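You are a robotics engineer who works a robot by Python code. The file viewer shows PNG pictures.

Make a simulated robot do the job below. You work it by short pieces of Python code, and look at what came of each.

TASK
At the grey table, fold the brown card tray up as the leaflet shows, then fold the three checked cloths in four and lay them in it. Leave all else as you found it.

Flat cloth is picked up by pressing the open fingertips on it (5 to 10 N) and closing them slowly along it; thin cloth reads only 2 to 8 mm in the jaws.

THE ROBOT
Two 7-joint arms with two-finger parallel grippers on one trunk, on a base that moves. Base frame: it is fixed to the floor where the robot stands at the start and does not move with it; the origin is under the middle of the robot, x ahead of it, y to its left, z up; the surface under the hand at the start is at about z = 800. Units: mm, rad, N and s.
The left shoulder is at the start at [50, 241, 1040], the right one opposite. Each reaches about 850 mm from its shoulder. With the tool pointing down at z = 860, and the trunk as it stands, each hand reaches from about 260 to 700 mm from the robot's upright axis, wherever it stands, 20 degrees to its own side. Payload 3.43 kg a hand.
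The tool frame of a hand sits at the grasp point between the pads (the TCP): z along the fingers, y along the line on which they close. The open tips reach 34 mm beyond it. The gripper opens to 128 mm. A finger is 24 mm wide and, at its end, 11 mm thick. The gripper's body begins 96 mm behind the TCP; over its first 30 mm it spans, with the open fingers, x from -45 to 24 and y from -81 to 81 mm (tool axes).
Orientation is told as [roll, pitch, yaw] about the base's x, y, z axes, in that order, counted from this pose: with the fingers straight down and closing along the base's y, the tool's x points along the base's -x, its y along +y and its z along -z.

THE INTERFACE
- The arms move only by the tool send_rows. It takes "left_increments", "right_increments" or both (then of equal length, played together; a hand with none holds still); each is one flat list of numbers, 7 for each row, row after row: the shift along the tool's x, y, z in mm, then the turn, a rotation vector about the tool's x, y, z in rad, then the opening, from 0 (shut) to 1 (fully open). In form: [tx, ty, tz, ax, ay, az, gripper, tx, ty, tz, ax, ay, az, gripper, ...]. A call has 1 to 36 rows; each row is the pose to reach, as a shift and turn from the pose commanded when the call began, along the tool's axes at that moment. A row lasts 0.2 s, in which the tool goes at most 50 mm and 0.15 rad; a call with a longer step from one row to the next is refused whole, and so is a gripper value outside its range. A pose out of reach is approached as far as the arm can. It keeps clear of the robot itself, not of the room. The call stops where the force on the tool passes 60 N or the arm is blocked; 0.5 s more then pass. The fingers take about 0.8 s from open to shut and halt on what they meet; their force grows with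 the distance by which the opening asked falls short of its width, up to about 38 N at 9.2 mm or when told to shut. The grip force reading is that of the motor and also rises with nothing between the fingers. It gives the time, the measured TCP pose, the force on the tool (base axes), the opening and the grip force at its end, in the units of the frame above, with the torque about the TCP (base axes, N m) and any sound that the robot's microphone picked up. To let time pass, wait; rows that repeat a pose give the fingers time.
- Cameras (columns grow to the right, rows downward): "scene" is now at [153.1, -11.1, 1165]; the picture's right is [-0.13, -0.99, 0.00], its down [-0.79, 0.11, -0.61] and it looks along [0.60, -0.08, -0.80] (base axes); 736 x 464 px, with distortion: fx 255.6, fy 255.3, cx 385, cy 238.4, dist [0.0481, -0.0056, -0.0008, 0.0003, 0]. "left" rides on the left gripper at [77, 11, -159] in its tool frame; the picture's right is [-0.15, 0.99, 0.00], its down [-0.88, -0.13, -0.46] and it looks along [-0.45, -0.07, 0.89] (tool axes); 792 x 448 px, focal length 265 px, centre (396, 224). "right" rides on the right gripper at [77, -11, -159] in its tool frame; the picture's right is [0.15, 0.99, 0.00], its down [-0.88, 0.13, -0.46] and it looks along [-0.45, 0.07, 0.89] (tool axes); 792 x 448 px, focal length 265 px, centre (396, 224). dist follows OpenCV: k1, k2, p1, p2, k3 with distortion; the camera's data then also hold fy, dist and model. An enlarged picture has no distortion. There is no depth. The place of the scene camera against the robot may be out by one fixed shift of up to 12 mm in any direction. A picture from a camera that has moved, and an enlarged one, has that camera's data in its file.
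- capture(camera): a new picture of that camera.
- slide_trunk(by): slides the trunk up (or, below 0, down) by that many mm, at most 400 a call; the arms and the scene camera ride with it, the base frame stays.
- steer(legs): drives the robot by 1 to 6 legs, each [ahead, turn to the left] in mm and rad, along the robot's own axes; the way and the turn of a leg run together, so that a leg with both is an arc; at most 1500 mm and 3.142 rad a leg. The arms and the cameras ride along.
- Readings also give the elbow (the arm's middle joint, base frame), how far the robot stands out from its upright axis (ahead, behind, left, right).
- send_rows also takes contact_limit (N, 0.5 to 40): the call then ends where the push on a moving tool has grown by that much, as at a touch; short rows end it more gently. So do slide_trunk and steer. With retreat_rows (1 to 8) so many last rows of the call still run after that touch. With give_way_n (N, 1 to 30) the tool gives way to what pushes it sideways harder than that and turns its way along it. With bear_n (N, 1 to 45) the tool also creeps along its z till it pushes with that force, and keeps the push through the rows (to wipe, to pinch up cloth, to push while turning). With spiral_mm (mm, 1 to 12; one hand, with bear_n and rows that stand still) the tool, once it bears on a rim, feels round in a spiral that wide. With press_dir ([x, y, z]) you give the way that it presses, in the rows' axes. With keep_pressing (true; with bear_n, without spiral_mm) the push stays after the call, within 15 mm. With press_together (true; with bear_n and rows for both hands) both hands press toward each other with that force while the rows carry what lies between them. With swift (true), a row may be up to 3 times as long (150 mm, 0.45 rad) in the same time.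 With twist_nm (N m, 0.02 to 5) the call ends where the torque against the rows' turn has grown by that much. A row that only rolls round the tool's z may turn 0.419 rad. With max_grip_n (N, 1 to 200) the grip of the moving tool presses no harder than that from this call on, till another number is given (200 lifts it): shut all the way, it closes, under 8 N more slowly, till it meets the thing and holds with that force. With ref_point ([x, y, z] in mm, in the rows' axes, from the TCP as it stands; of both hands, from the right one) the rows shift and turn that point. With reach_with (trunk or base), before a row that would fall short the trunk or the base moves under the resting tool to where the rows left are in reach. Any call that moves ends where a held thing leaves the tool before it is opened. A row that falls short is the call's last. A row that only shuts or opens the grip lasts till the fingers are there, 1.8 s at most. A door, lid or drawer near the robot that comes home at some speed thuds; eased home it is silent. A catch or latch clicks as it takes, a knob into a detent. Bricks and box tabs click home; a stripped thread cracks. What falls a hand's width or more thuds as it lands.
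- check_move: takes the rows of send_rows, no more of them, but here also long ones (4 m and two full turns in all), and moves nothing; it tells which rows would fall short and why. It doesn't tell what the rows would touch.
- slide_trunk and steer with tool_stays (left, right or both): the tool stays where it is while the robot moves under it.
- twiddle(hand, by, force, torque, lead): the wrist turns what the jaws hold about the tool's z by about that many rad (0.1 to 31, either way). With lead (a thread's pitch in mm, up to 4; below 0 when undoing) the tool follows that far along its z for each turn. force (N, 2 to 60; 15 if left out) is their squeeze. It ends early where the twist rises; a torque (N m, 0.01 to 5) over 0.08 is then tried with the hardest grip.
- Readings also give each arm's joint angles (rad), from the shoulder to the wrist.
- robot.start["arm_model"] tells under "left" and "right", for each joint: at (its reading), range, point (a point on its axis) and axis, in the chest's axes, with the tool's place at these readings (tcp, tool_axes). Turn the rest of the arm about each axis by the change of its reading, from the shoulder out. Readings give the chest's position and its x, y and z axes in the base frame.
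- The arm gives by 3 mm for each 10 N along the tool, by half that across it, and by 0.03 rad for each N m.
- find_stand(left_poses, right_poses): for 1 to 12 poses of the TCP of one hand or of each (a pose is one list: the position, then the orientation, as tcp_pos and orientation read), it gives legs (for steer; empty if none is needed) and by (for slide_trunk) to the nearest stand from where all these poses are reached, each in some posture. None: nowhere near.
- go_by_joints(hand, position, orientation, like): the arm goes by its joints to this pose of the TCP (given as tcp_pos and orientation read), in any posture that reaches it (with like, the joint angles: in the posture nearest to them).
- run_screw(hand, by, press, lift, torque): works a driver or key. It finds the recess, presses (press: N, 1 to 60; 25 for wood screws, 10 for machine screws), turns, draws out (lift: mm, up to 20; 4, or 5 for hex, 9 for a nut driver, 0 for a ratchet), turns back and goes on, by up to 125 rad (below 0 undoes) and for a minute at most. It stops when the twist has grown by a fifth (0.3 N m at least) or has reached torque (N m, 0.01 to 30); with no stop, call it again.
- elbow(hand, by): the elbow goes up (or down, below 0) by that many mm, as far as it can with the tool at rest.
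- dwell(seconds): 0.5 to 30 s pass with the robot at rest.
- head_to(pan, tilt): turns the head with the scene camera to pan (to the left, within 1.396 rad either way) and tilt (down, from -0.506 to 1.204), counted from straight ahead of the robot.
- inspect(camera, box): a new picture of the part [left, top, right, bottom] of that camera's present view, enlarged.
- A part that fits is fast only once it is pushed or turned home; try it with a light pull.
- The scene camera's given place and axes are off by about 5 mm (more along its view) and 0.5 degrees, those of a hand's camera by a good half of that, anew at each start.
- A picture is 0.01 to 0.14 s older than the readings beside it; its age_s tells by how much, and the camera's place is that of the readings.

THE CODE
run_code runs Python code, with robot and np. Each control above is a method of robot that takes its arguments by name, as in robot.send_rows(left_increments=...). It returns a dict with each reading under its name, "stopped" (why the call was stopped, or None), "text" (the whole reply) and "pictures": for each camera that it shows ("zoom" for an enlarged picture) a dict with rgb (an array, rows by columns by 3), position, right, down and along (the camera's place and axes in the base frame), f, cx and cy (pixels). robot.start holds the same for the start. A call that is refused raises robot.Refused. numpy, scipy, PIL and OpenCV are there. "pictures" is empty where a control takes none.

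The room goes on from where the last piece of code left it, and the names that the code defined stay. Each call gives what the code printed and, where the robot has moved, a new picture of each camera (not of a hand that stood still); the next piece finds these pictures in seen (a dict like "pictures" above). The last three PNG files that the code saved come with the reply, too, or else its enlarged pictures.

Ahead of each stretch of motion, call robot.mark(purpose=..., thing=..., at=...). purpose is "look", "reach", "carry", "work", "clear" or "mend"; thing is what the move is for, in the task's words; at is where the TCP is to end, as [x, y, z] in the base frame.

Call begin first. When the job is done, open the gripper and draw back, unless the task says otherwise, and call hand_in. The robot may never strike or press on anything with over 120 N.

Request:
begin()

```text
The code runs in /workdir/runs/start0.
clock: 0.0
left_tcp_pos: [485.3, 153.0, 1017.4]
left_orientation: [0.0, 0.0, 0.002]
left_ft_force: [0.0, 0.0, 0.0]
left_wrist_torque: [0.0, 0.0, 0.0]
left_width: 128.1
left_gripper_force: 0.1
left_joint angles: [2.222, 0.48, -1.878, 1.398, -1.012, 1.689, -2.278]
left_elbow: [279.0, 367.0, 1207.0]
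right_tcp_pos: [401.1, -181.8, 985.7]
right_orientation: [-0.002, 0.002, 0.0]
right_ft_force: [0.0, 0.0, 0.0]
right_wrist_torque: [0.0, 0.0, 0.0]
right_width: 128.1
right_gripper_force: 0.0
right_joint angles: [2.175, 0.745, -1.733, 1.845, -1.077, 1.698, -2.046]
right_elbow: [250.0, -437.0, 1175.0]
trunk travel left (down, up): [-211.0, 190.0]
robot x, y, heading: [-0.5, 2.0, -0.003]
stands out: [530.0, 280.0, 440.0, 500.0]
chest position: [-0.0, -0.0, 1040.2]
chest axes: [[1.0, 0.0, 0.0], [0.0, 1.0, 0.0], [0.0, 0.0, 1.0]]
head pan, tilt: [-0.133, 0.92]
at 0 s; pictures: scene, right, left
```

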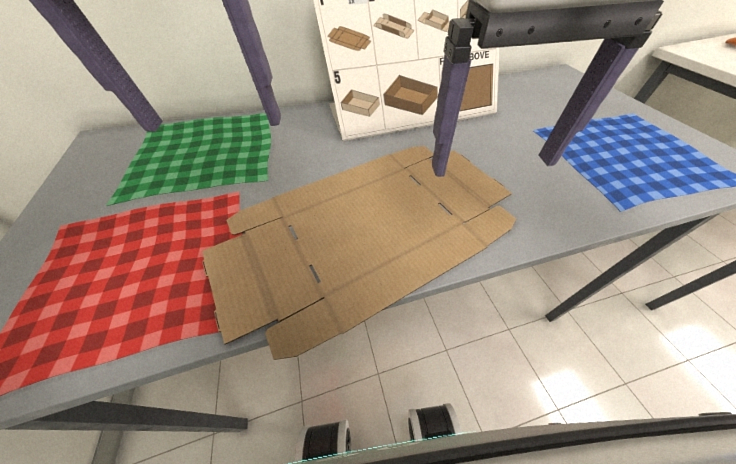

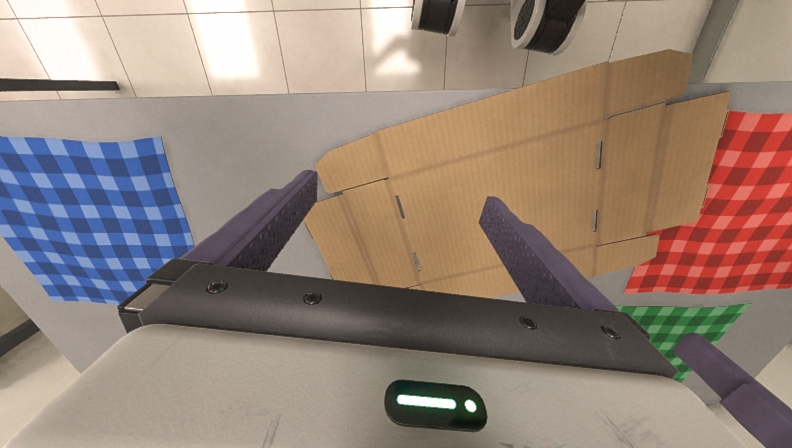

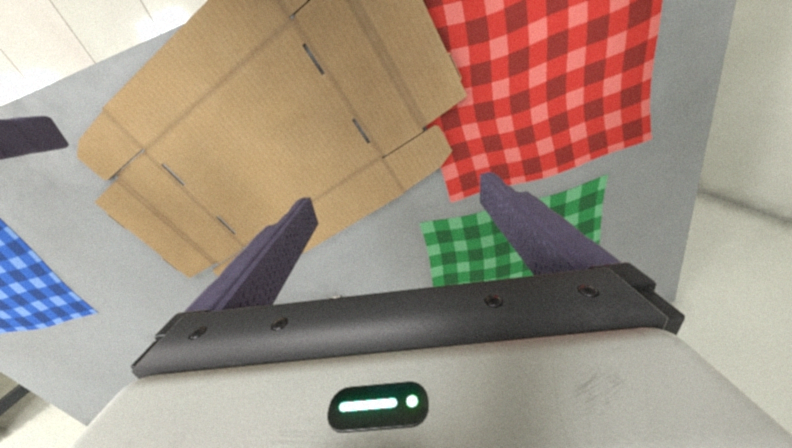

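```python
import json
print(robot.start.keys())
for k,v in robot.start['pictures'].items():
    print(k,{a:(b if a!='rgb' else b.shape) for a,b in v.items()})
print(robot.start['arm_model'])
r=robot.inspect(camera='scene',box=[310,0,510,145])
print(r['text'])
r=robot.inspect(camera='scene',box=[190,130,530,370])
```

```text
dict_keys(['stopped', 'text', 'clock', 'left_tcp_pos', 'left_orientation', 'left_ft_force', 'left_wrist_torque', 'left_width', 'left_gripper_force', 'left_joint angles', 'left_elbow', 'right_tcp_pos', 'right_orientation', 'right_ft_force', 'right_wrist_torque', 'right_width', 'right_gripper_force', 'right_joint angles', 'right_elbow', 'trunk travel left (down, up)', 'robot x, y, heading', 'stands out', 'chest position', 'chest axes', 'head pan, tilt', 'pictures', 'arm_model'])
scene {'position': array([ 153.1,  -11.1, 1165. ]), 'right': array([-0.1328, -0.9911,  0.    ]), 'down': array([-0.7882,  0.1056, -0.6063]), 'along': array([ 0.6009, -0.0805, -0.7953]), 'f': 255.6, 'cx': 385.0, 'cy': 238.4, 'fy': 255.3, 'dist': array([ 0.0481, -0.0056, -0.0008,  0.0003,  0.    ]), 'model': 'radial', 'age_s': 0.028, 'rgb': (464, 736, 3)}
right {'position': array([ 323.9, -193.5, 1145.1]), 'right': array([-0.1467,  0.9892, -0.001 ]), 'down': array([0.8818, 0.1313, 0.453 ]), 'along': array([ 0.4483,  0.0655, -0.8915]), 'f': 264.8, 'cx': 396.0, 'cy': 224.0, 'age_s': 0.041, 'rgb': (448, 792, 3)}
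left {'position': array([ 409. ,  162.5, 1176.8]), 'right': array([ 1.443e-01,  9.895e-01, -5.000e-04]), 'down': array([ 0.8812, -0.1283,  0.455 ]), 'along': array([ 0.4501, -0.0661, -0.8906]), 'f': 264.8, 'cx': 396.0, 'cy': 224.0, 'age_s': 0.03, 'rgb': (448, 792, 3)}
{'left': {'at': [2.22215, 0.47927, -1.87797, 1.39836, -1.01316, 1.68913, -2.278], 'range': [[-1.15192, 2.96706], [-0.40143, 2.56563], [-2.56563, 2.56563], [0.03491, 2.51327], [-2.86234, 2.86234], [-2.00713, 2.00713], [-3.00197, 3.00197]], 'point': [[50.0, 176.8, 0.0], [50.0, 241.2, 0.0], [115.6, 284.0, 50.0], [279.4, 367.2, 167.3], [353.5, 306.8, 189.1], [485.3, 152.9, 213.2], [485.3, 152.9, 158.2]], 'axis': [[0.0, -1.0, 0.0], [-0.6063, 0.0, 0.7953], [-0.7057, -0.4611, -0.538], [0.467, 0.2683, -0.8426], [-0.646, 0.7541, -0.118], [0.7594, 0.6506, 0.0], [0.0001, -0.0001, 1.0]], 'slides': [False, False, False, False, False, False, False], 'tcp': [485.3, 153.0, -22.8], 'tool_axes': [[-1.0, -0.0011, 0.0001], [-0.0011, 1.0, 0.0001], [-0.0001, 0.0001, -1.0]]}, 'right': {'at': [2.17555, 0.74578, -1.73241, 1.84569, -1.07669, 1.6989, -2.04553], 'range': [[-1.15192, 2.96706], [-0.40143, 2.56563], [-2.56563, 2.56563], [0.03491, 2.51327], [-2.86234, 2.86234], [-2.00713, 2.00713], [-3.00197, 3.00197]], 'point': [[50.0, -176.7, 0.0], [50.0, -241.1, 0.0], [106.2, -304.3, 38.8], [250.2, -437.0, 134.4], [308.9, -361.5, 155.9], [401.6, -181.6, 181.5], [401.5, -181.6, 126.5]], 'axis': [[0.0, -1.0, 0.0], [0.5685, 0.0, -0.8227], [0.6043, -0.6786, 0.4176], [-0.4713, 0.1182, 0.874], [0.4544, 0.8819, 0.1257], [-0.889, 0.4579, 0.0014], [-0.0021, -0.0011, -1.0]], 'slides': [False, False, False, False, False, False, False], 'tcp': [401.1, -181.8, -54.5], 'tool_axes': [[-1.0, 0.0009, 0.0021], [0.0009, 1.0, -0.0011], [-0.0021, -0.0011,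 -1.0]]}}
3.34 times; it has an f, cx and cy of its own
at 0 s; pictures: 002_zoom.png, 003_zoom.png
```

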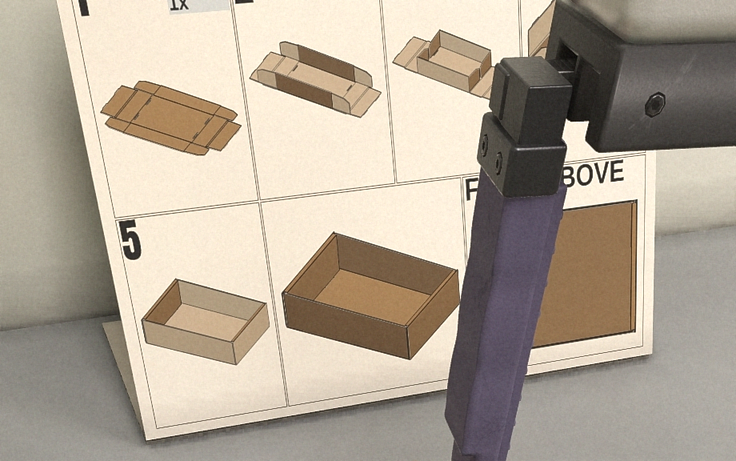

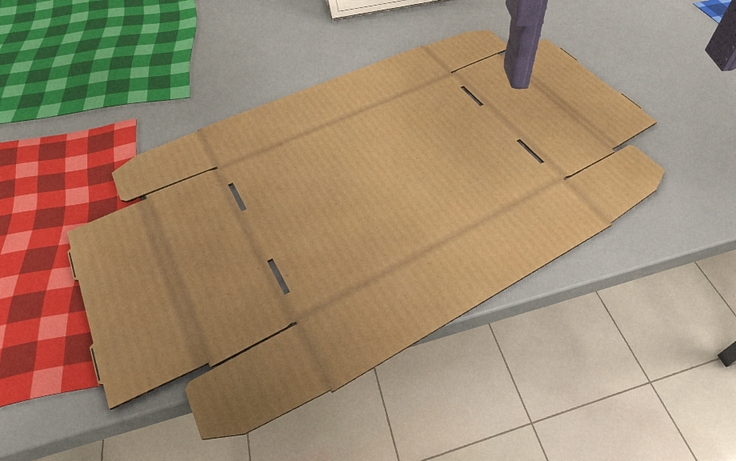

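```python
from PIL import Image
import cv2
def save(p,name): Image.fromarray(p['rgb'] if isinstance(p,dict) else p).save(name)
r=robot.inspect(camera='scene',box=[320,0,420,63]); save(r['pictures']['zoom'],'a.png')
r=robot.inspect(camera='scene',box=[400,0,480,50]); save(r['pictures']['zoom'],'b.png')
r=robot.inspect(camera='scene',box=[330,60,450,136]); save(r['pictures']['zoom'],'c.png')
```

```text
at 0 s; pictures: a.png, b.png, c.png
```

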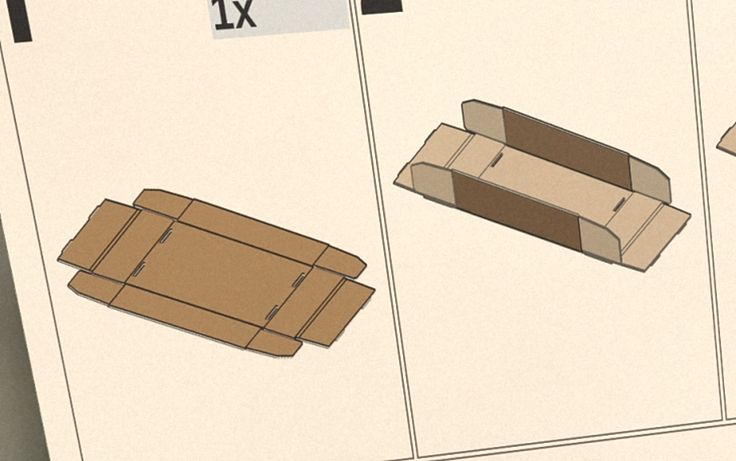

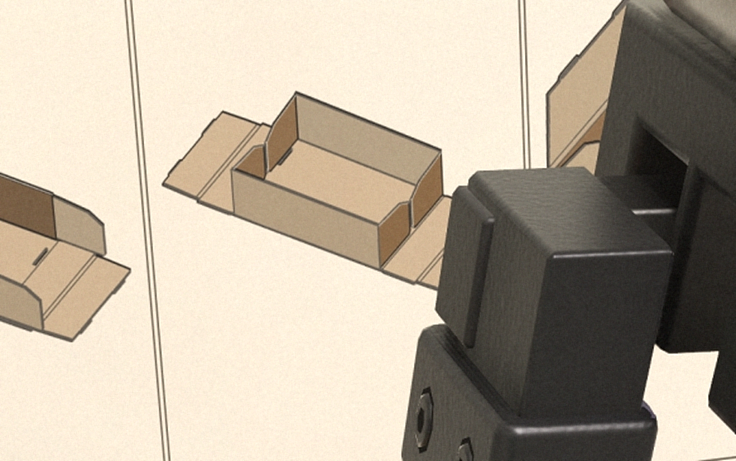

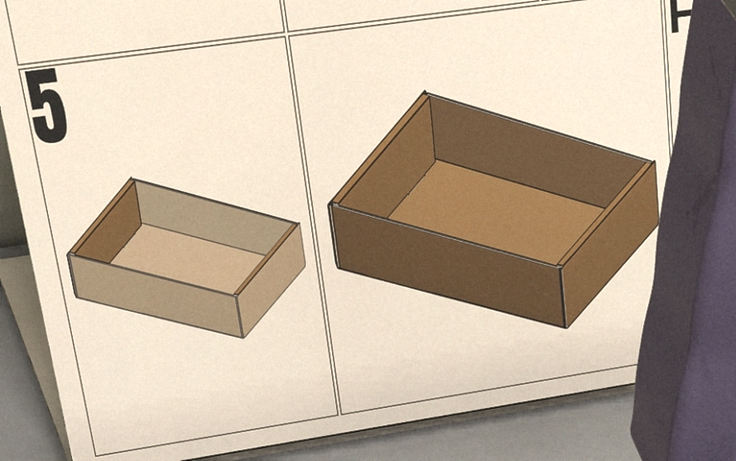

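```python
def proj(p,P):
    P=np.asarray(P,float); d=P-np.asarray(p['position'])
    x=d@p['right']; y=d@p['down']; z=d@p['along']
    z=np.where(np.abs(z)<1e-6,1e-6,z)
    a=x/z;b=y/z
    if p.get('dist') is not None:
        k1,k2,p1,p2,k3=p['dist']; r2=a*a+b*b; rad=1+k1*r2+k2*r2**2+k3*r2**3
        a,b=a*rad+2*p1*a*b+p2*(r2+2*a*a), b*rad+p1*(r2+2*b*b)+2*p2*a*b
        bad=r2>5
        a=np.where(bad,-99,a)
    u=p['f']*a+p['cx']; v=p.get('fy',p['f'])*b+p['cy']
    u=np.where(z<=0,-1e4,u)
    return np.stack([u,v],-1)
def ray(p,u,v):
    a=(u-p['cx'])/p['f']; b=(v-p['cy'])/p.get('fy',p['f'])
    if p.get('dist') is not None:
        K=np.eye(3)
        o=cv2.undistortPointsIter(np.array([[[a,b]]],float),K,np.array(p['dist'],float),None,None,(cv2.TERM_CRITERIA_COUNT,50,0))[0,0]; a,b=o
    d=a*np.asarray(p['right'])+b*np.asarray(p['down'])+np.asarray(p['along']); return d/np.linalg.norm(d)
def onz(p,u,v,z=800):
    d=ray(p,u,v); o=np.asarray(p['position']); return o+d*(z-o[2])/d[2]
def tri(obs):
    A=np.zeros((3,3));B=np.zeros(3)
    for p,u,v in obs:
        d=ray(p,u,v);M=np.eye(3)-np.outer(d,d);A+=M;B+=M@p['position']
    X=np.linalg.solve(A,B)
    res=[np.linalg.norm(np.cross(X-p['position'],ray(p,u,v))) for p,u,v in obs]
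    return X,np.round(res,1)
def ortho(p,x0,x1,y0,y1,z=800,s=1.0,grid=50):
    H=int((x1-x0)*s);W=int((y1-y0)*s)
    X=x1-(np.arange(H)+.5)/s; Y=y1-(np.arange(W)+.5)/s
    P=np.stack(np.broadcast_arrays(X[:,None],Y[None,:],np.full((1,1),float(z))),-1)
    uv=proj(p,P).astype(np.float32)
    im=cv2.remap(p['rgb'],uv[...,0],uv[...,1],cv2.INTER_CUBIC)
    im=np.ascontiguousarray(im)
    if grid:
        ov=im.copy()
        for x in range(int(np.ceil(x0/grid))*grid,int(x1)+1,grid):
            r=int((x1-x)*s); cv2.line(ov,(0,r),(W,r),(255,255,0),1)
        for y in range(int(np.ceil(y0/grid))*grid,int(y1)+1,grid):
            c=int((y1-y)*s); cv2.line(ov,(c,0),(c,H),(255,255,0),1)
        im=cv2.addWeighted(im,.7,ov,.3,0)
        for x in range(int(np.ceil(x0/grid))*grid,int(x1)+1,grid):
            r=int((x1-x)*s); cv2.putText(im,str(x),(2,r-2),0,.4,(255,255,255),1)
        for y in range(int(np.ceil(y0/grid))*grid,int(y1)+1,grid):
            c=int((y1-y)*s); cv2.putText(im,str(y),(c+2,12),0,.35,(255,255,255),1)
    return im
S0=robot.start['pictures']
save(ortho(S0['scene'],150,850,-750,600,s=1),'a.png')
save(ortho(S0['left'],150,850,-750,600,s=1),'b.png')
save(ortho(S0['right'],150,850,-750,600,s=1),'c.png')
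```

```text
at 0 s; pictures: a.png, b.png, c.png
```

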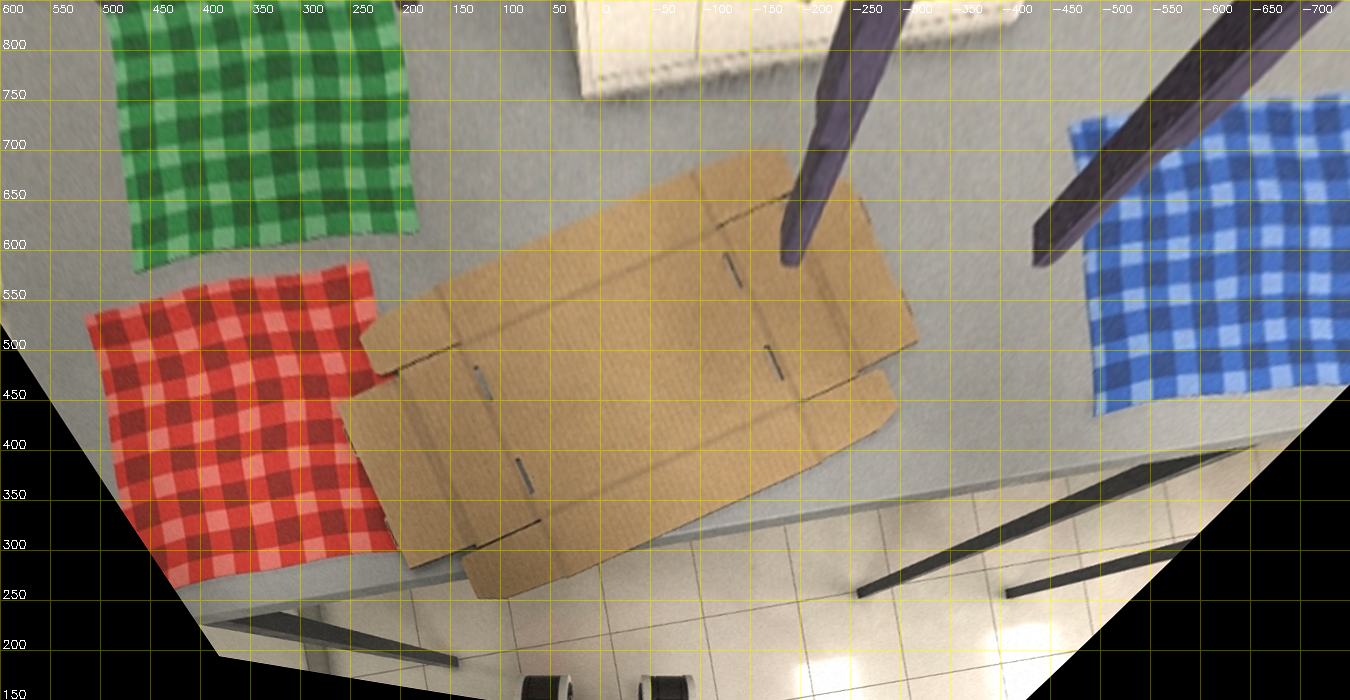

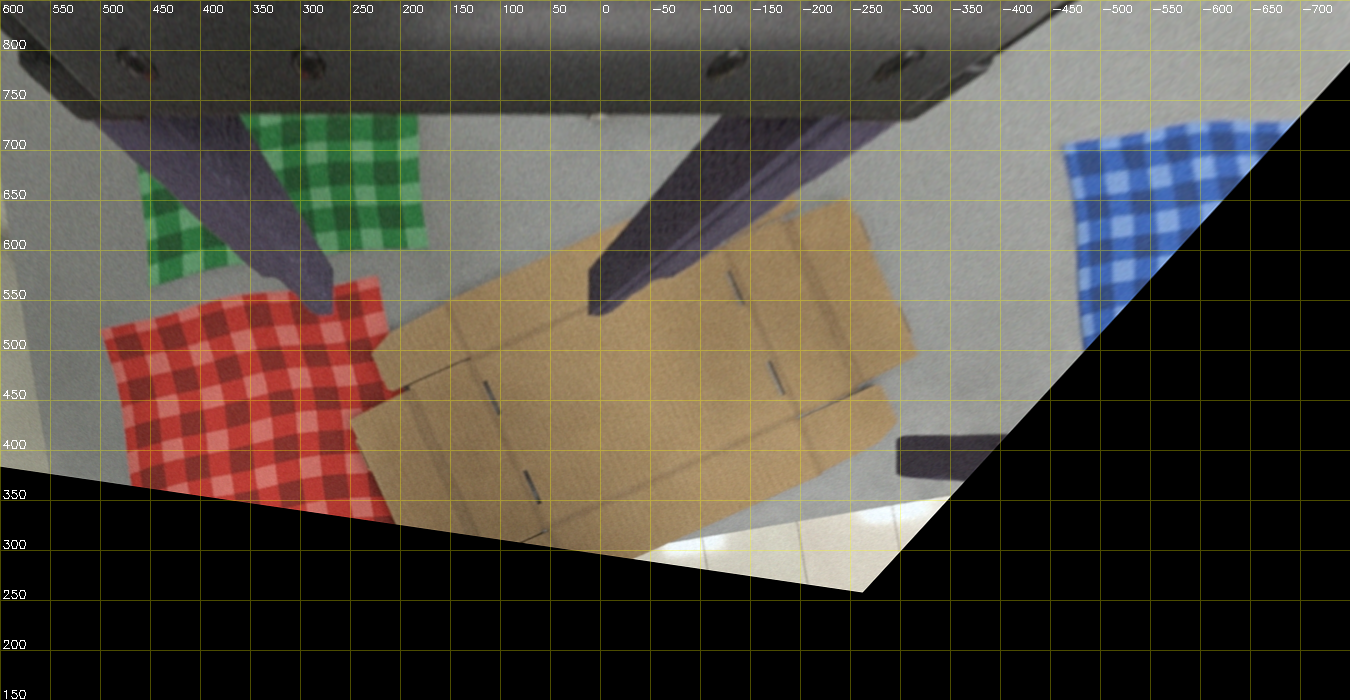

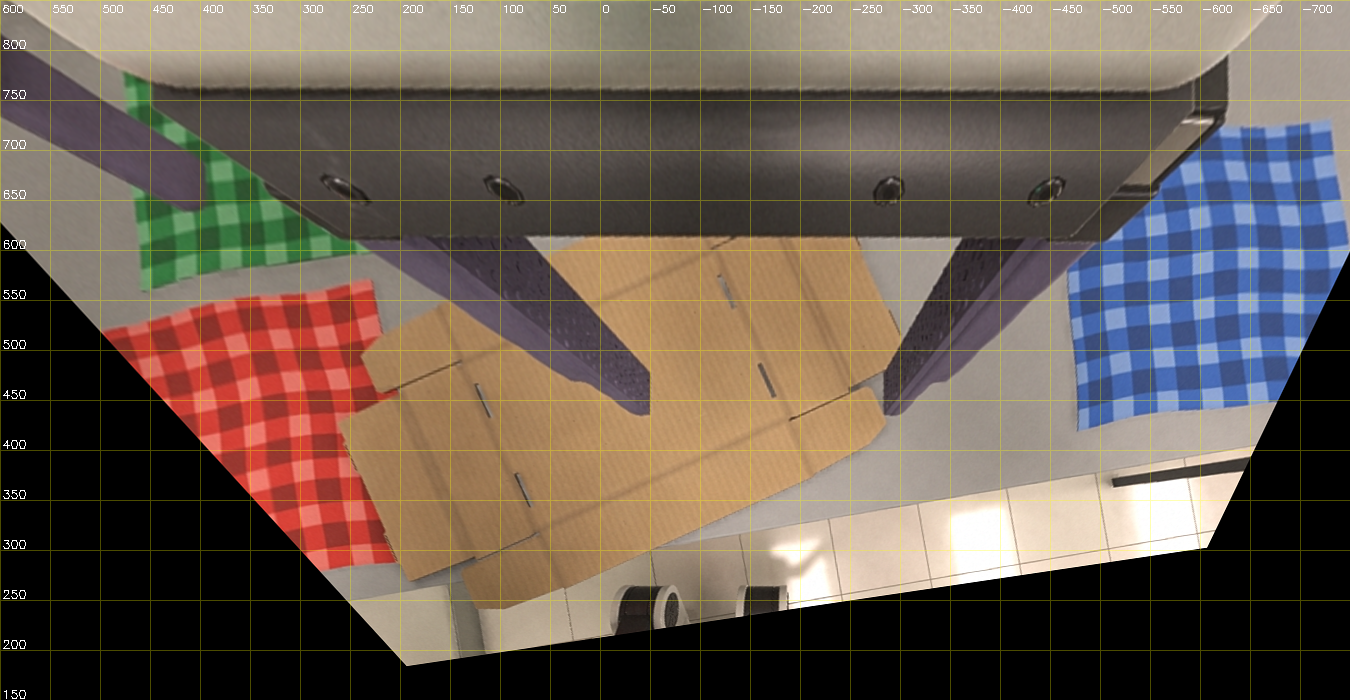

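```python
def zoom(cam,box):
    return robot.inspect(camera=cam,box=[int(b) for b in box])['pictures']['zoom']
Z1=zoom('scene',[190,190,370,365]); save(Z1,'a.png')
Z2=zoom('scene',[380,135,530,255]); save(Z2,'b.png')
Z3=zoom('right',[560,40,760,300]); save(Z3,'c.png')
for z in (Z1,Z2,Z3): print({a:(b if a!='rgb' else b.shape) for a,b in z.items()})
```

```text
{'position': array([ 153.1,  -11.1, 1165. ]), 'right': array([-0.1328, -0.9911,  0.    ]), 'down': array([-0.7882,  0.1056, -0.6063]), 'along': array([ 0.6009, -0.0805, -0.7953]), 'f': 677.8, 'cx': 639.7, 'cy': 128.0, 'age_s': 0.028, 'rgb': (461, 736, 3)}
{'position': array([ 153.1,  -11.1, 1165. ]), 'right': array([-0.1328, -0.9911,  0.    ]), 'down': array([-0.7882,  0.1056, -0.6063]), 'along': array([ 0.6009, -0.0805, -0.7953]), 'f': 988.0, 'cx': 101.4, 'cy': 396.6, 'age_s': 0.028, 'rgb': (461, 736, 3)}
{'position': array([ 323.9, -193.5, 1145.1]), 'right': array([-0.1467,  0.9892, -0.001 ]), 'down': array([0.8818, 0.1313, 0.453 ]), 'along': array([ 0.4483,  0.0655, -0.8915]), 'f': 456.2, 'cx': 109.7, 'cy': 317.0, 'age_s': 0.041, 'rgb': (448, 792, 3)}
at 0 s; pictures: a.png, b.png, c.png
```

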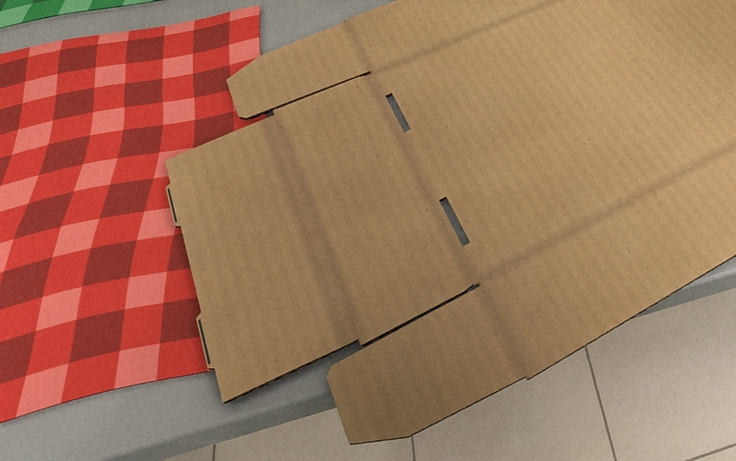

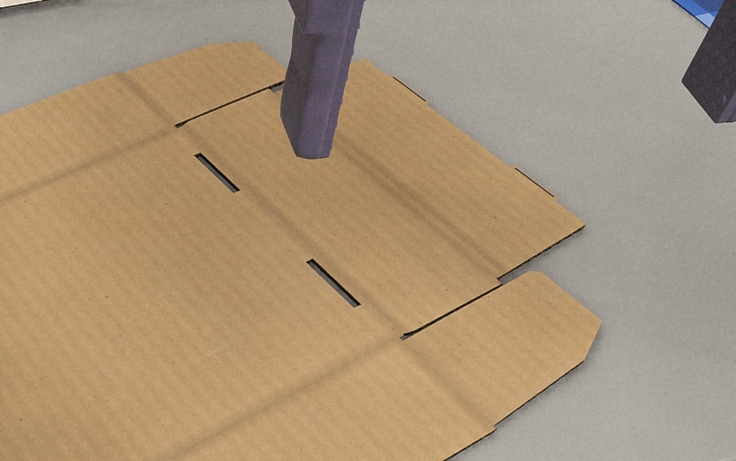

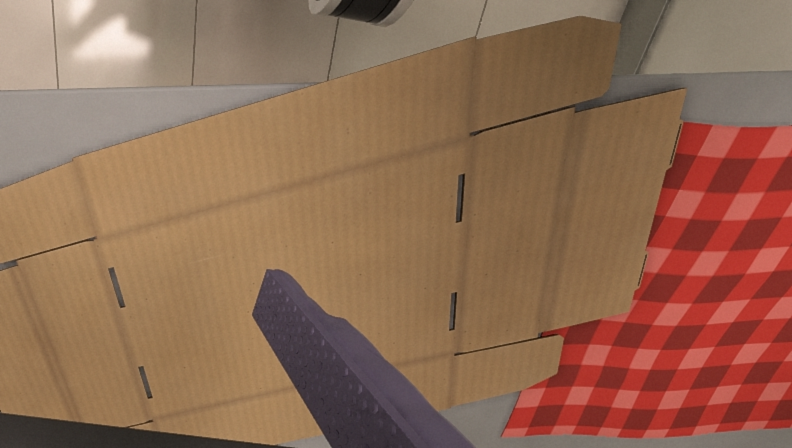

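```python
def tiles(cam,P,zf=3.0):
    """enlarged pictures which cover the 3D points P"""
    base=robot.capture(camera=cam)['pictures'][cam]
    H,W=base['rgb'].shape[:2]
    uv=proj(base,P.reshape(-1,3)); ok=(uv[:,0]>=0)&(uv[:,0]<W)&(uv[:,1]>=0)&(uv[:,1]<H)
    uv=uv[ok]; w=W/zf;h=H/zf; out=[]
    if len(uv)==0: return [base]
    u0,v0=uv.min(0);u1,v1=uv.max(0)
    nu=max(1,int(np.ceil((u1-u0)/(w*.85))));nv=max(1,int(np.ceil((v1-v0)/(h*.85))))
    for i in range(nu):
        for j in range(nv):
            cu=u0+(i+.5)*(u1-u0)/nu;cv=v0+(j+.5)*(v1-v0)/nv
            l=min(max(cu-w/2,0),W-w);t=min(max(cv-h/2,0),H-h)
            if not np.any((uv[:,0]>=l)&(uv[:,0]<=l+w)&(uv[:,1]>=t)&(uv[:,1]<=t+h)): continue
            out.append(zoom(cam,[l,t,l+w,t+h]))
    return [base]+out
def frame(c,yaw):
    return np.array([c[0],c[1],0.]),np.array([[np.cos(yaw),-np.sin(yaw),0],[np.sin(yaw),np.cos(yaw),0],[0,0,1]])
def gridP(F,x0,x1,y0,y1,z,s):
    H=int((x1-x0)*s);W=int((y1-y0)*s)
    X=x1-(np.arange(H)+.5)/s; Y=y1-(np.arange(W)+.5)/s
    P=np.stack(np.broadcast_arrays(X[:,None],Y[None,:],np.full((1,1),float(z))),-1)
    return P@F[1].T+F[0]
def mosaic(ps,F,x0,x1,y0,y1,z=800,s=2,grid=20,shift=(0,0,0)):
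    P=gridP(F,x0,x1,y0,y1,z,s)-np.array(shift)
    H,W=P.shape[:2]; im=np.zeros((H,W,3),np.uint8)
    for p in ps:
        uv=proj(p,P).astype(np.float32); h,w=p['rgb'].shape[:2]
        ok=(uv[...,0]>1)&(uv[...,0]<w-2)&(uv[...,1]>1)&(uv[...,1]<h-2)
        t=cv2.remap(p['rgb'],uv[...,0]-.5*0,uv[...,1]-.5*0,cv2.INTER_CUBIC); im[ok]=t[ok]
    if grid:
        ov=im.copy()
        xs=range(int(np.ceil(x0/grid))*grid,int(x1)+1,grid); ys=range(int(np.ceil(y0/grid))*grid,int(y1)+1,grid)
        for x in xs:
            r=int((x1-x)*s); cv2.line(ov,(0,r),(W,r),(0,255,255),1)
        for y in ys:
            c=int((y1-y)*s); cv2.line(ov,(c,0),(c,H),(0,255,255),1)
        im=cv2.addWeighted(im,.8,ov,.2,0)
        for x in xs:
            r=int((x1-x)*s); cv2.putText(im,str(x),(2,r-2),0,.4,(255,255,255),1)
        for y in ys:
            c=int((y1-y)*s); cv2.putText(im,str(y),(c+2,12),0,.33,(255,255,255),1)
    return im
FB=frame([463,-24],np.radians(24.0))
P=gridP(FB,-180,180,-310,310,803,.1)
T0={c:tiles(c,P) for c in ('scene','left','right')}
for c,n in zip(T0,'abc'):
    save(mosaic(T0[c],FB,-190,190,-320,320,803,2.2),n+'.png')
```

```text
at 0 s; pictures: a.png, b.png, c.png
```

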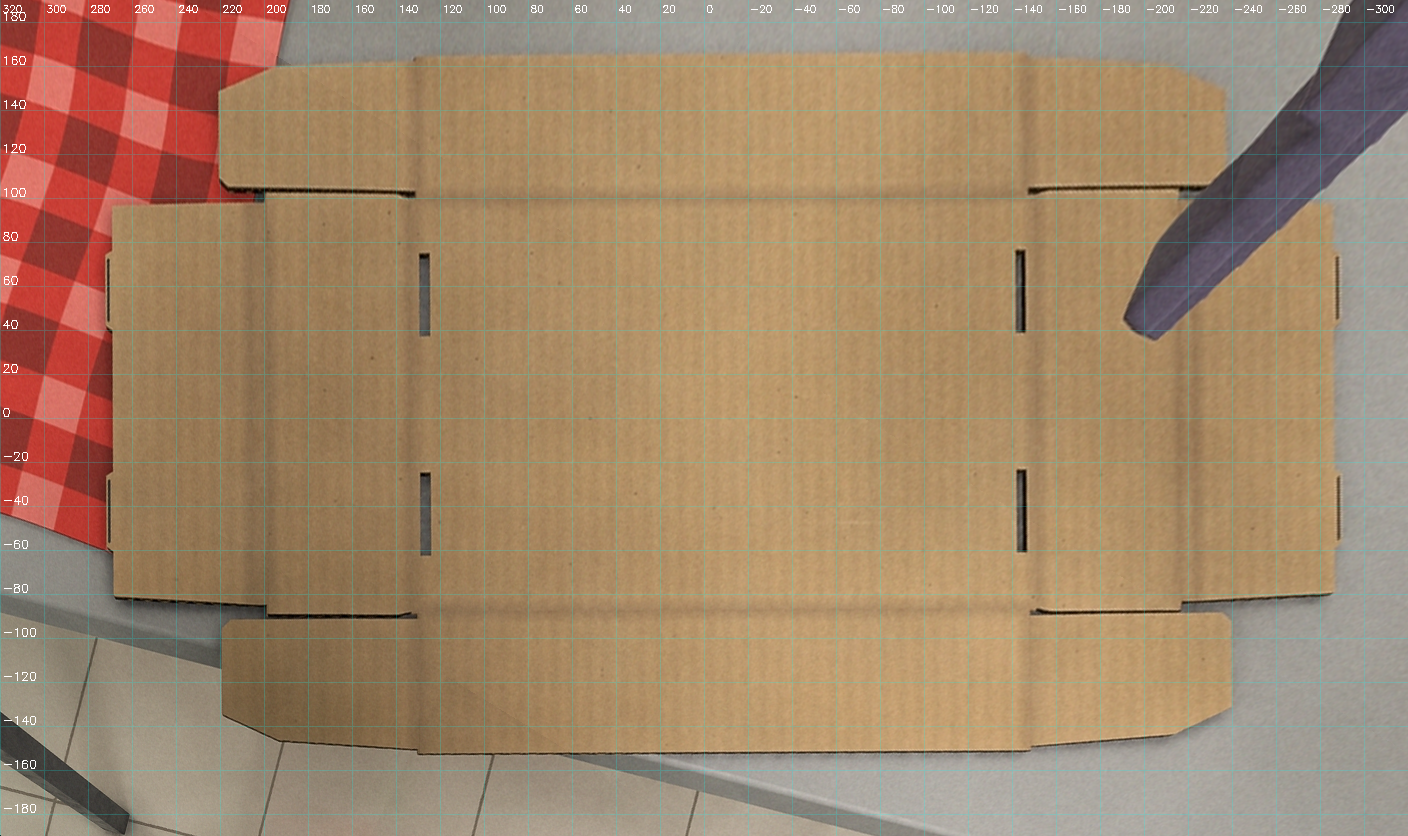

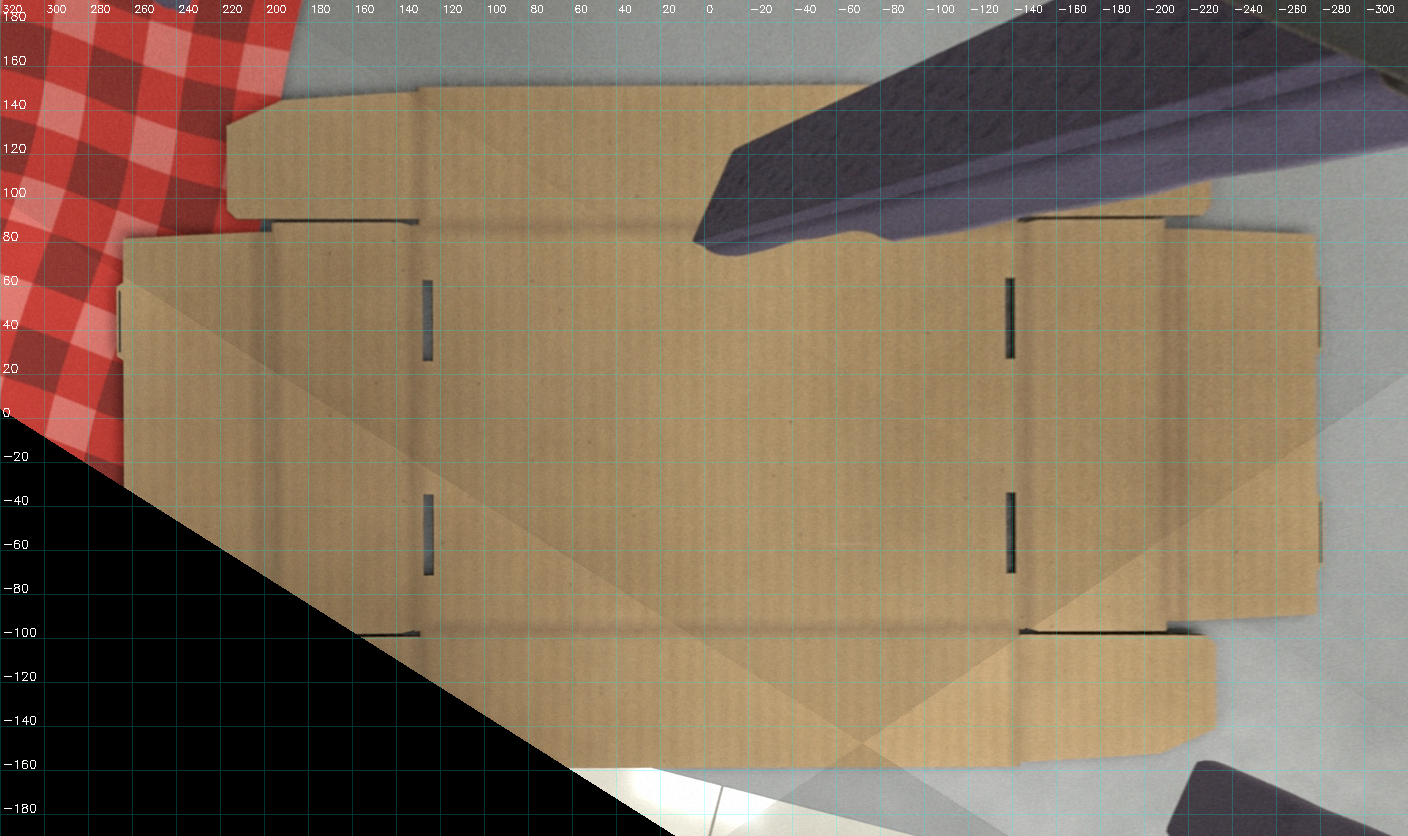

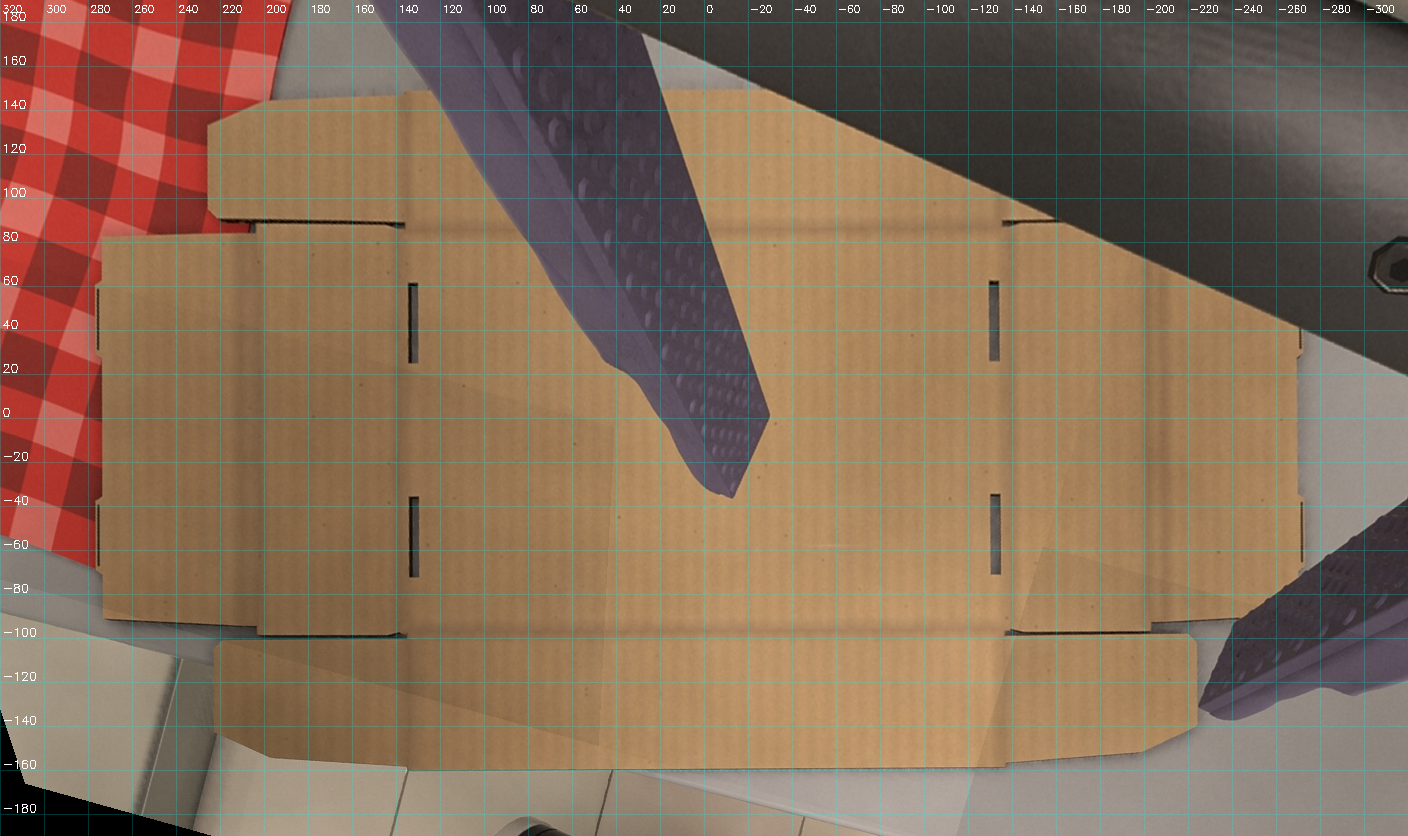

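```python
ZA=zoom('scene',[385,100,505,190]); save(ZA,'a.png')
ZB=zoom('scene',[500,20,680,180]); save(ZB,'b.png')
ZC=zoom('scene',[80,0,320,150]); save(ZC,'c.png')
```

```text
at 0 s; pictures: a.png, b.png, c.png
```

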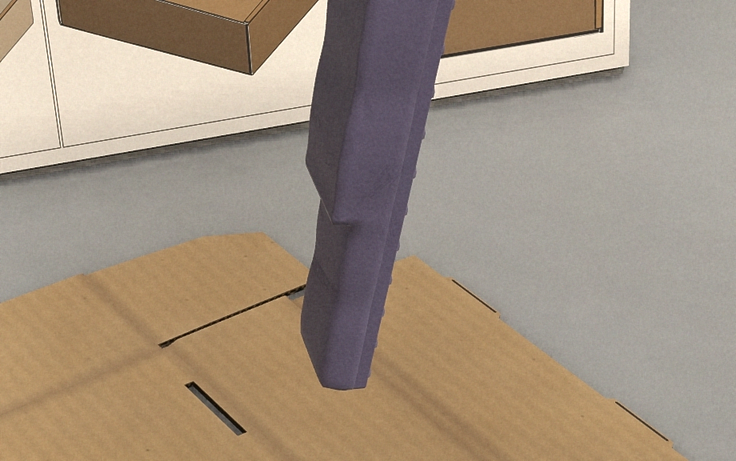

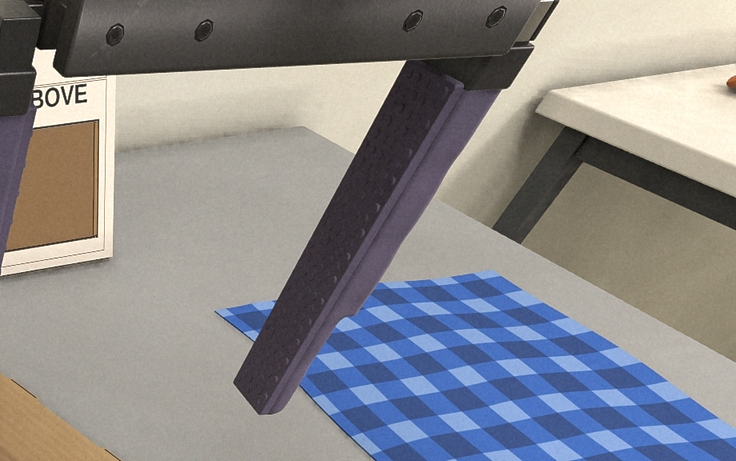

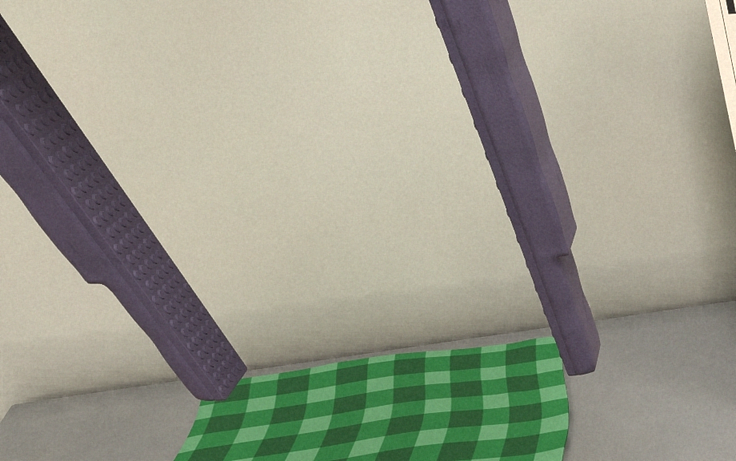

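```python
from scipy.spatial.transform import Rotation as Rot
R0=np.diag([-1.,1,-1])
def Rof(o): return Rot.from_euler('xyz',o).as_matrix()@R0
def oof(R): return Rot.from_matrix(R@R0.T).as_euler('xyz')
st=robot.start
def pose(r,h): return np.array(r[h+'_tcp_pos'],float),Rof(r[h+'_orientation'])
ims=[];ZF={}
for h,boxes in (('left',[[270,170,350,240],[450,150,530,220]]),('right',[[270,150,350,220],[455,175,535,245]])):
    p,R=pose(st,h)
    for k,b in enumerate(boxes):
        z=zoom(h,b); ZF[h,k]=z; im=z['rgb'].copy()
        im=np.clip(im.astype(float)*1.5,0,255).astype(np.uint8)
        for sy in(-1,1):
            for sx in(-1,1):
                uv=proj(z,p+R@np.array([12*sx,64*sy,34]))
                if 0<uv[0]<792: cv2.circle(im,(int(uv[0]),int(uv[1])),3,(0,255,0),1); print(h,k,sx,sy,uv.round(1))
        ims.append(im)
save(np.vstack([np.hstack(ims[:2]),np.hstack(ims[2:])]),'a.png')
for z,h in((ZA,'right'),(ZB,'right'),(ZC,'left')):
    p,R=pose(st,h)
    for sy in(-1,1):
        for sx in(-1,1): print(h,sx,sy,proj(z,p+R@np.array([12*sx,64*sy,34])).round(1))
```

```text
left 0 -1 -1 [478.8 340.5]
left 0 1 -1 [425.5 166.4]
left 1 -1 1 [337.5 332.9]
left 1 1 1 [337.1 143.8]
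right 0 -1 -1 [421.6 345.1]
right 0 1 -1 [423.1 157.2]
right 1 -1 1 [245.  320.2]
right 1 1 1 [299.1 147.2]
right -1 -1 [823.3 322.4]
right 1 -1 [869.5 381.4]
right -1 1 [343.2 365. ]
right 1 1 [369.2 427.8]
right -1 -1 [223.9 403.6]
right 1 -1 [250.4 437.4]
right -1 1 [-51.2 428. ]
right 1 1 [-36.3 464. ]
left -1 -1 [582.2 370.2]
left 1 -1 [575.2 401.1]
left -1 1 [264.  392.3]
left 1 1 [242.3 425.2]
at 0 s; pictures: a.png
```

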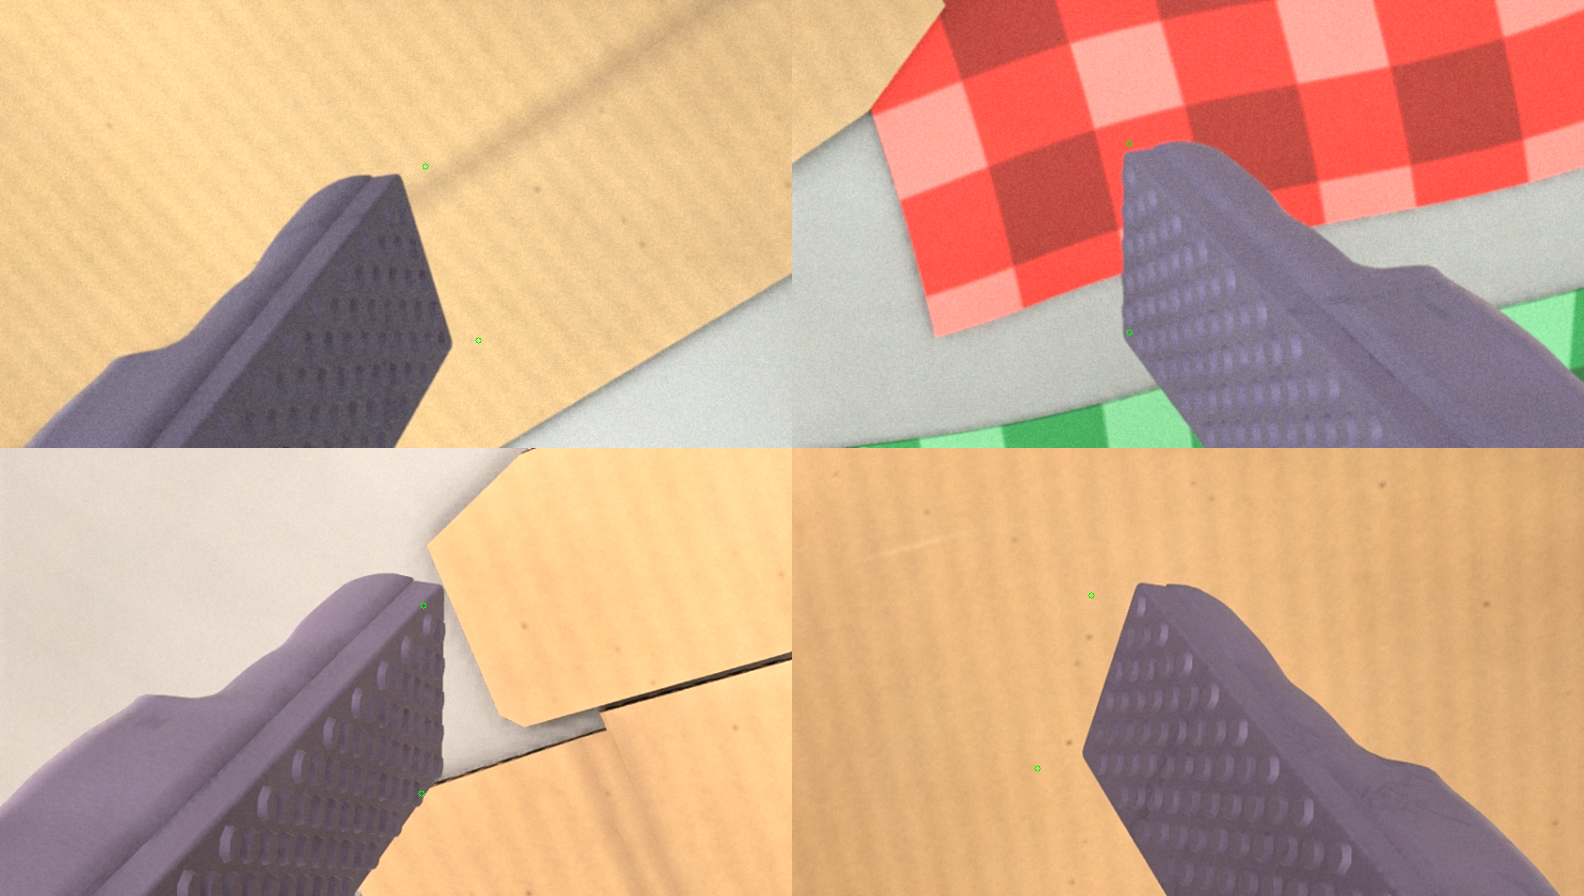

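```python
from scipy.optimize import least_squares
def mos2w(px,py,F=FB,x1=190,y1=320,s=2.2,z=803):
    return F[1]@np.array([x1-(py+.5)/s,y1-(px+.5)/s,z])+F[0]
def camR(p): return np.stack([p['right'],p['down'],p['along']],1)
def todir(p,X): # direction in camera axes
    d=np.linalg.solve(camR(p),X-p['position']); return d/np.linalg.norm(d)
sl={'scene':[(424.5,254,335),(425.5,473,555),(1020.5,250,332),(1022,470,551)],
    'left':[(427.5,280,361),(428.5,494,575),(1010,278,358),(1011,492,573)],
    'right':[(413,283,363),(414,497,577),(994,281,361),(995,494,574)]}
OBS=[] # cam, base pic, dir, point id or finger
for c in sl:
    for i,(x,ya,yb) in enumerate(sl[c]):
        for j,y in enumerate((ya,yb)):
            OBS.append((c,S0[c],todir(S0[c],mos2w(x,y)),('slot',i,j),0.001))
def addf(c,z,u,v,h,sx,sy,r=st,sig=0.002):
    d=np.linalg.solve(camR(z),ray(z,u,v)); p,R=pose(r,h)
    OBS.append((c,z,d/np.linalg.norm(d),('fing',p,R,sx,sy,r[h+'_width']/2),sig))
addf('left',ZF['left',0],400,175,'left',1,-1);addf('left',ZF['left',0],452,345,'left',-1,-1)
addf('left',ZF['left',1],333,153,'left',1,1);addf('left',ZF['left',1],332,338,'left',-1,1)
addf('right',ZF['right',0],443,137,'right',1,-1);addf('right',ZF['right',0],441,327,'right',-1,-1)
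addf('right',ZF['right',1],346,136,'right',1,1);addf('right',ZF['right',1],291,305,'right',-1,1)
for a in ((ZB,258,414,'right',1,-1),(ZB,233,383,'right',-1,-1),(ZA,365,387,'right',1,1),(ZC,247,369,'left',-1,1),(ZC,222,400,'left',1,1),(ZC,568,375,'left',1,-1)):
    addf('scene',*a,sig=0.004)
cams=['scene','left','right']
def unpack(x): return {c:x[6*i:6*i+6] for i,c in enumerate(cams)},x[18:21],x[21:]
def slotP(b,i,j):
    cx,cy,z,yaw,hv,u0,u1=b
    v=hv if i<2 else -hv
    u=[(u1,u0),(-u0,-u1)][i%2][j]
    return np.array([cx+u*np.cos(yaw)-v*np.sin(yaw),cy+u*np.sin(yaw)+v*np.cos(yaw),z])
def res(x):
    C,fg,b=unpack(x); out=[]
    for c,p,d,w,sig in OBS:
        X=slotP(b,w[1],w[2]) if w[0]=='slot' else w[1]+w[2]@np.array([w[3]*(12+fg[0]),w[4]*(w[5]+fg[1]),34+fg[2]])
        Rc=camR(p); pos=p['position']+Rc@C[c][:3]; Rn=Rc@Rot.from_rotvec(C[c][3:]).as_matrix()
        e=np.linalg.solve(Rn,X-pos); e/=np.linalg.norm(e); out+=list(np.cross(e,d)/sig)
    for c in cams:
        out+=list(C[c][:3]/(8 if c=='scene' else 2))+list(C[c][3:]/(0.007 if c=='scene' else 0.004))
    out+=list(fg/np.array([1,.7,.7]))
    return np.array(out)
x0=np.r_[np.zeros(21),458,-26,805,.42,130,30,66]
so=least_squares(res,x0,x_scale='jac'); CAL,fg,b=unpack(so.x)
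np.set_printoptions(precision=3,suppress=True,linewidth=160)
print(CAL,fg,b,so.cost); cov=np.linalg.inv(so.jac.T@so.jac); print(np.sqrt(np.diag(cov))[21:])
def fix(p,c):
    q=dict(p); Rc=camR(p); q['position']=p['position']+Rc@CAL[c][:3]; Rn=Rc@Rot.from_rotvec(CAL[c][3:]).as_matrix()
    q['right'],q['down'],q['along']=Rn.T; return q
FB=frame(b[:2],b[3])
for c,n in zip(T0,'abc'):
    save(mosaic([fix(p,c) for p in T0[c]],FB,-190,190,-320,320,b[2],2.2),n+'.png')
```

```text
{'scene': array([ 1.936,  7.282,  5.747, -0.002, -0.001, -0.   ]), 'left': array([ 1.473, -0.613,  0.492,  0.001,  0.002, -0.001]), 'right': array([-3.728,  1.284,  1.391, -0.003, -0.001, -0.001])} [-0.256  1.053 -0.237] [462.169 -29.824 802.109   0.424 132.196  30.417  66.92 ] 7.978136170620812
[0.629 0.321 1.203 0.002 0.255 0.153 0.195]
at 0 s; pictures: a.png, b.png, c.png
```

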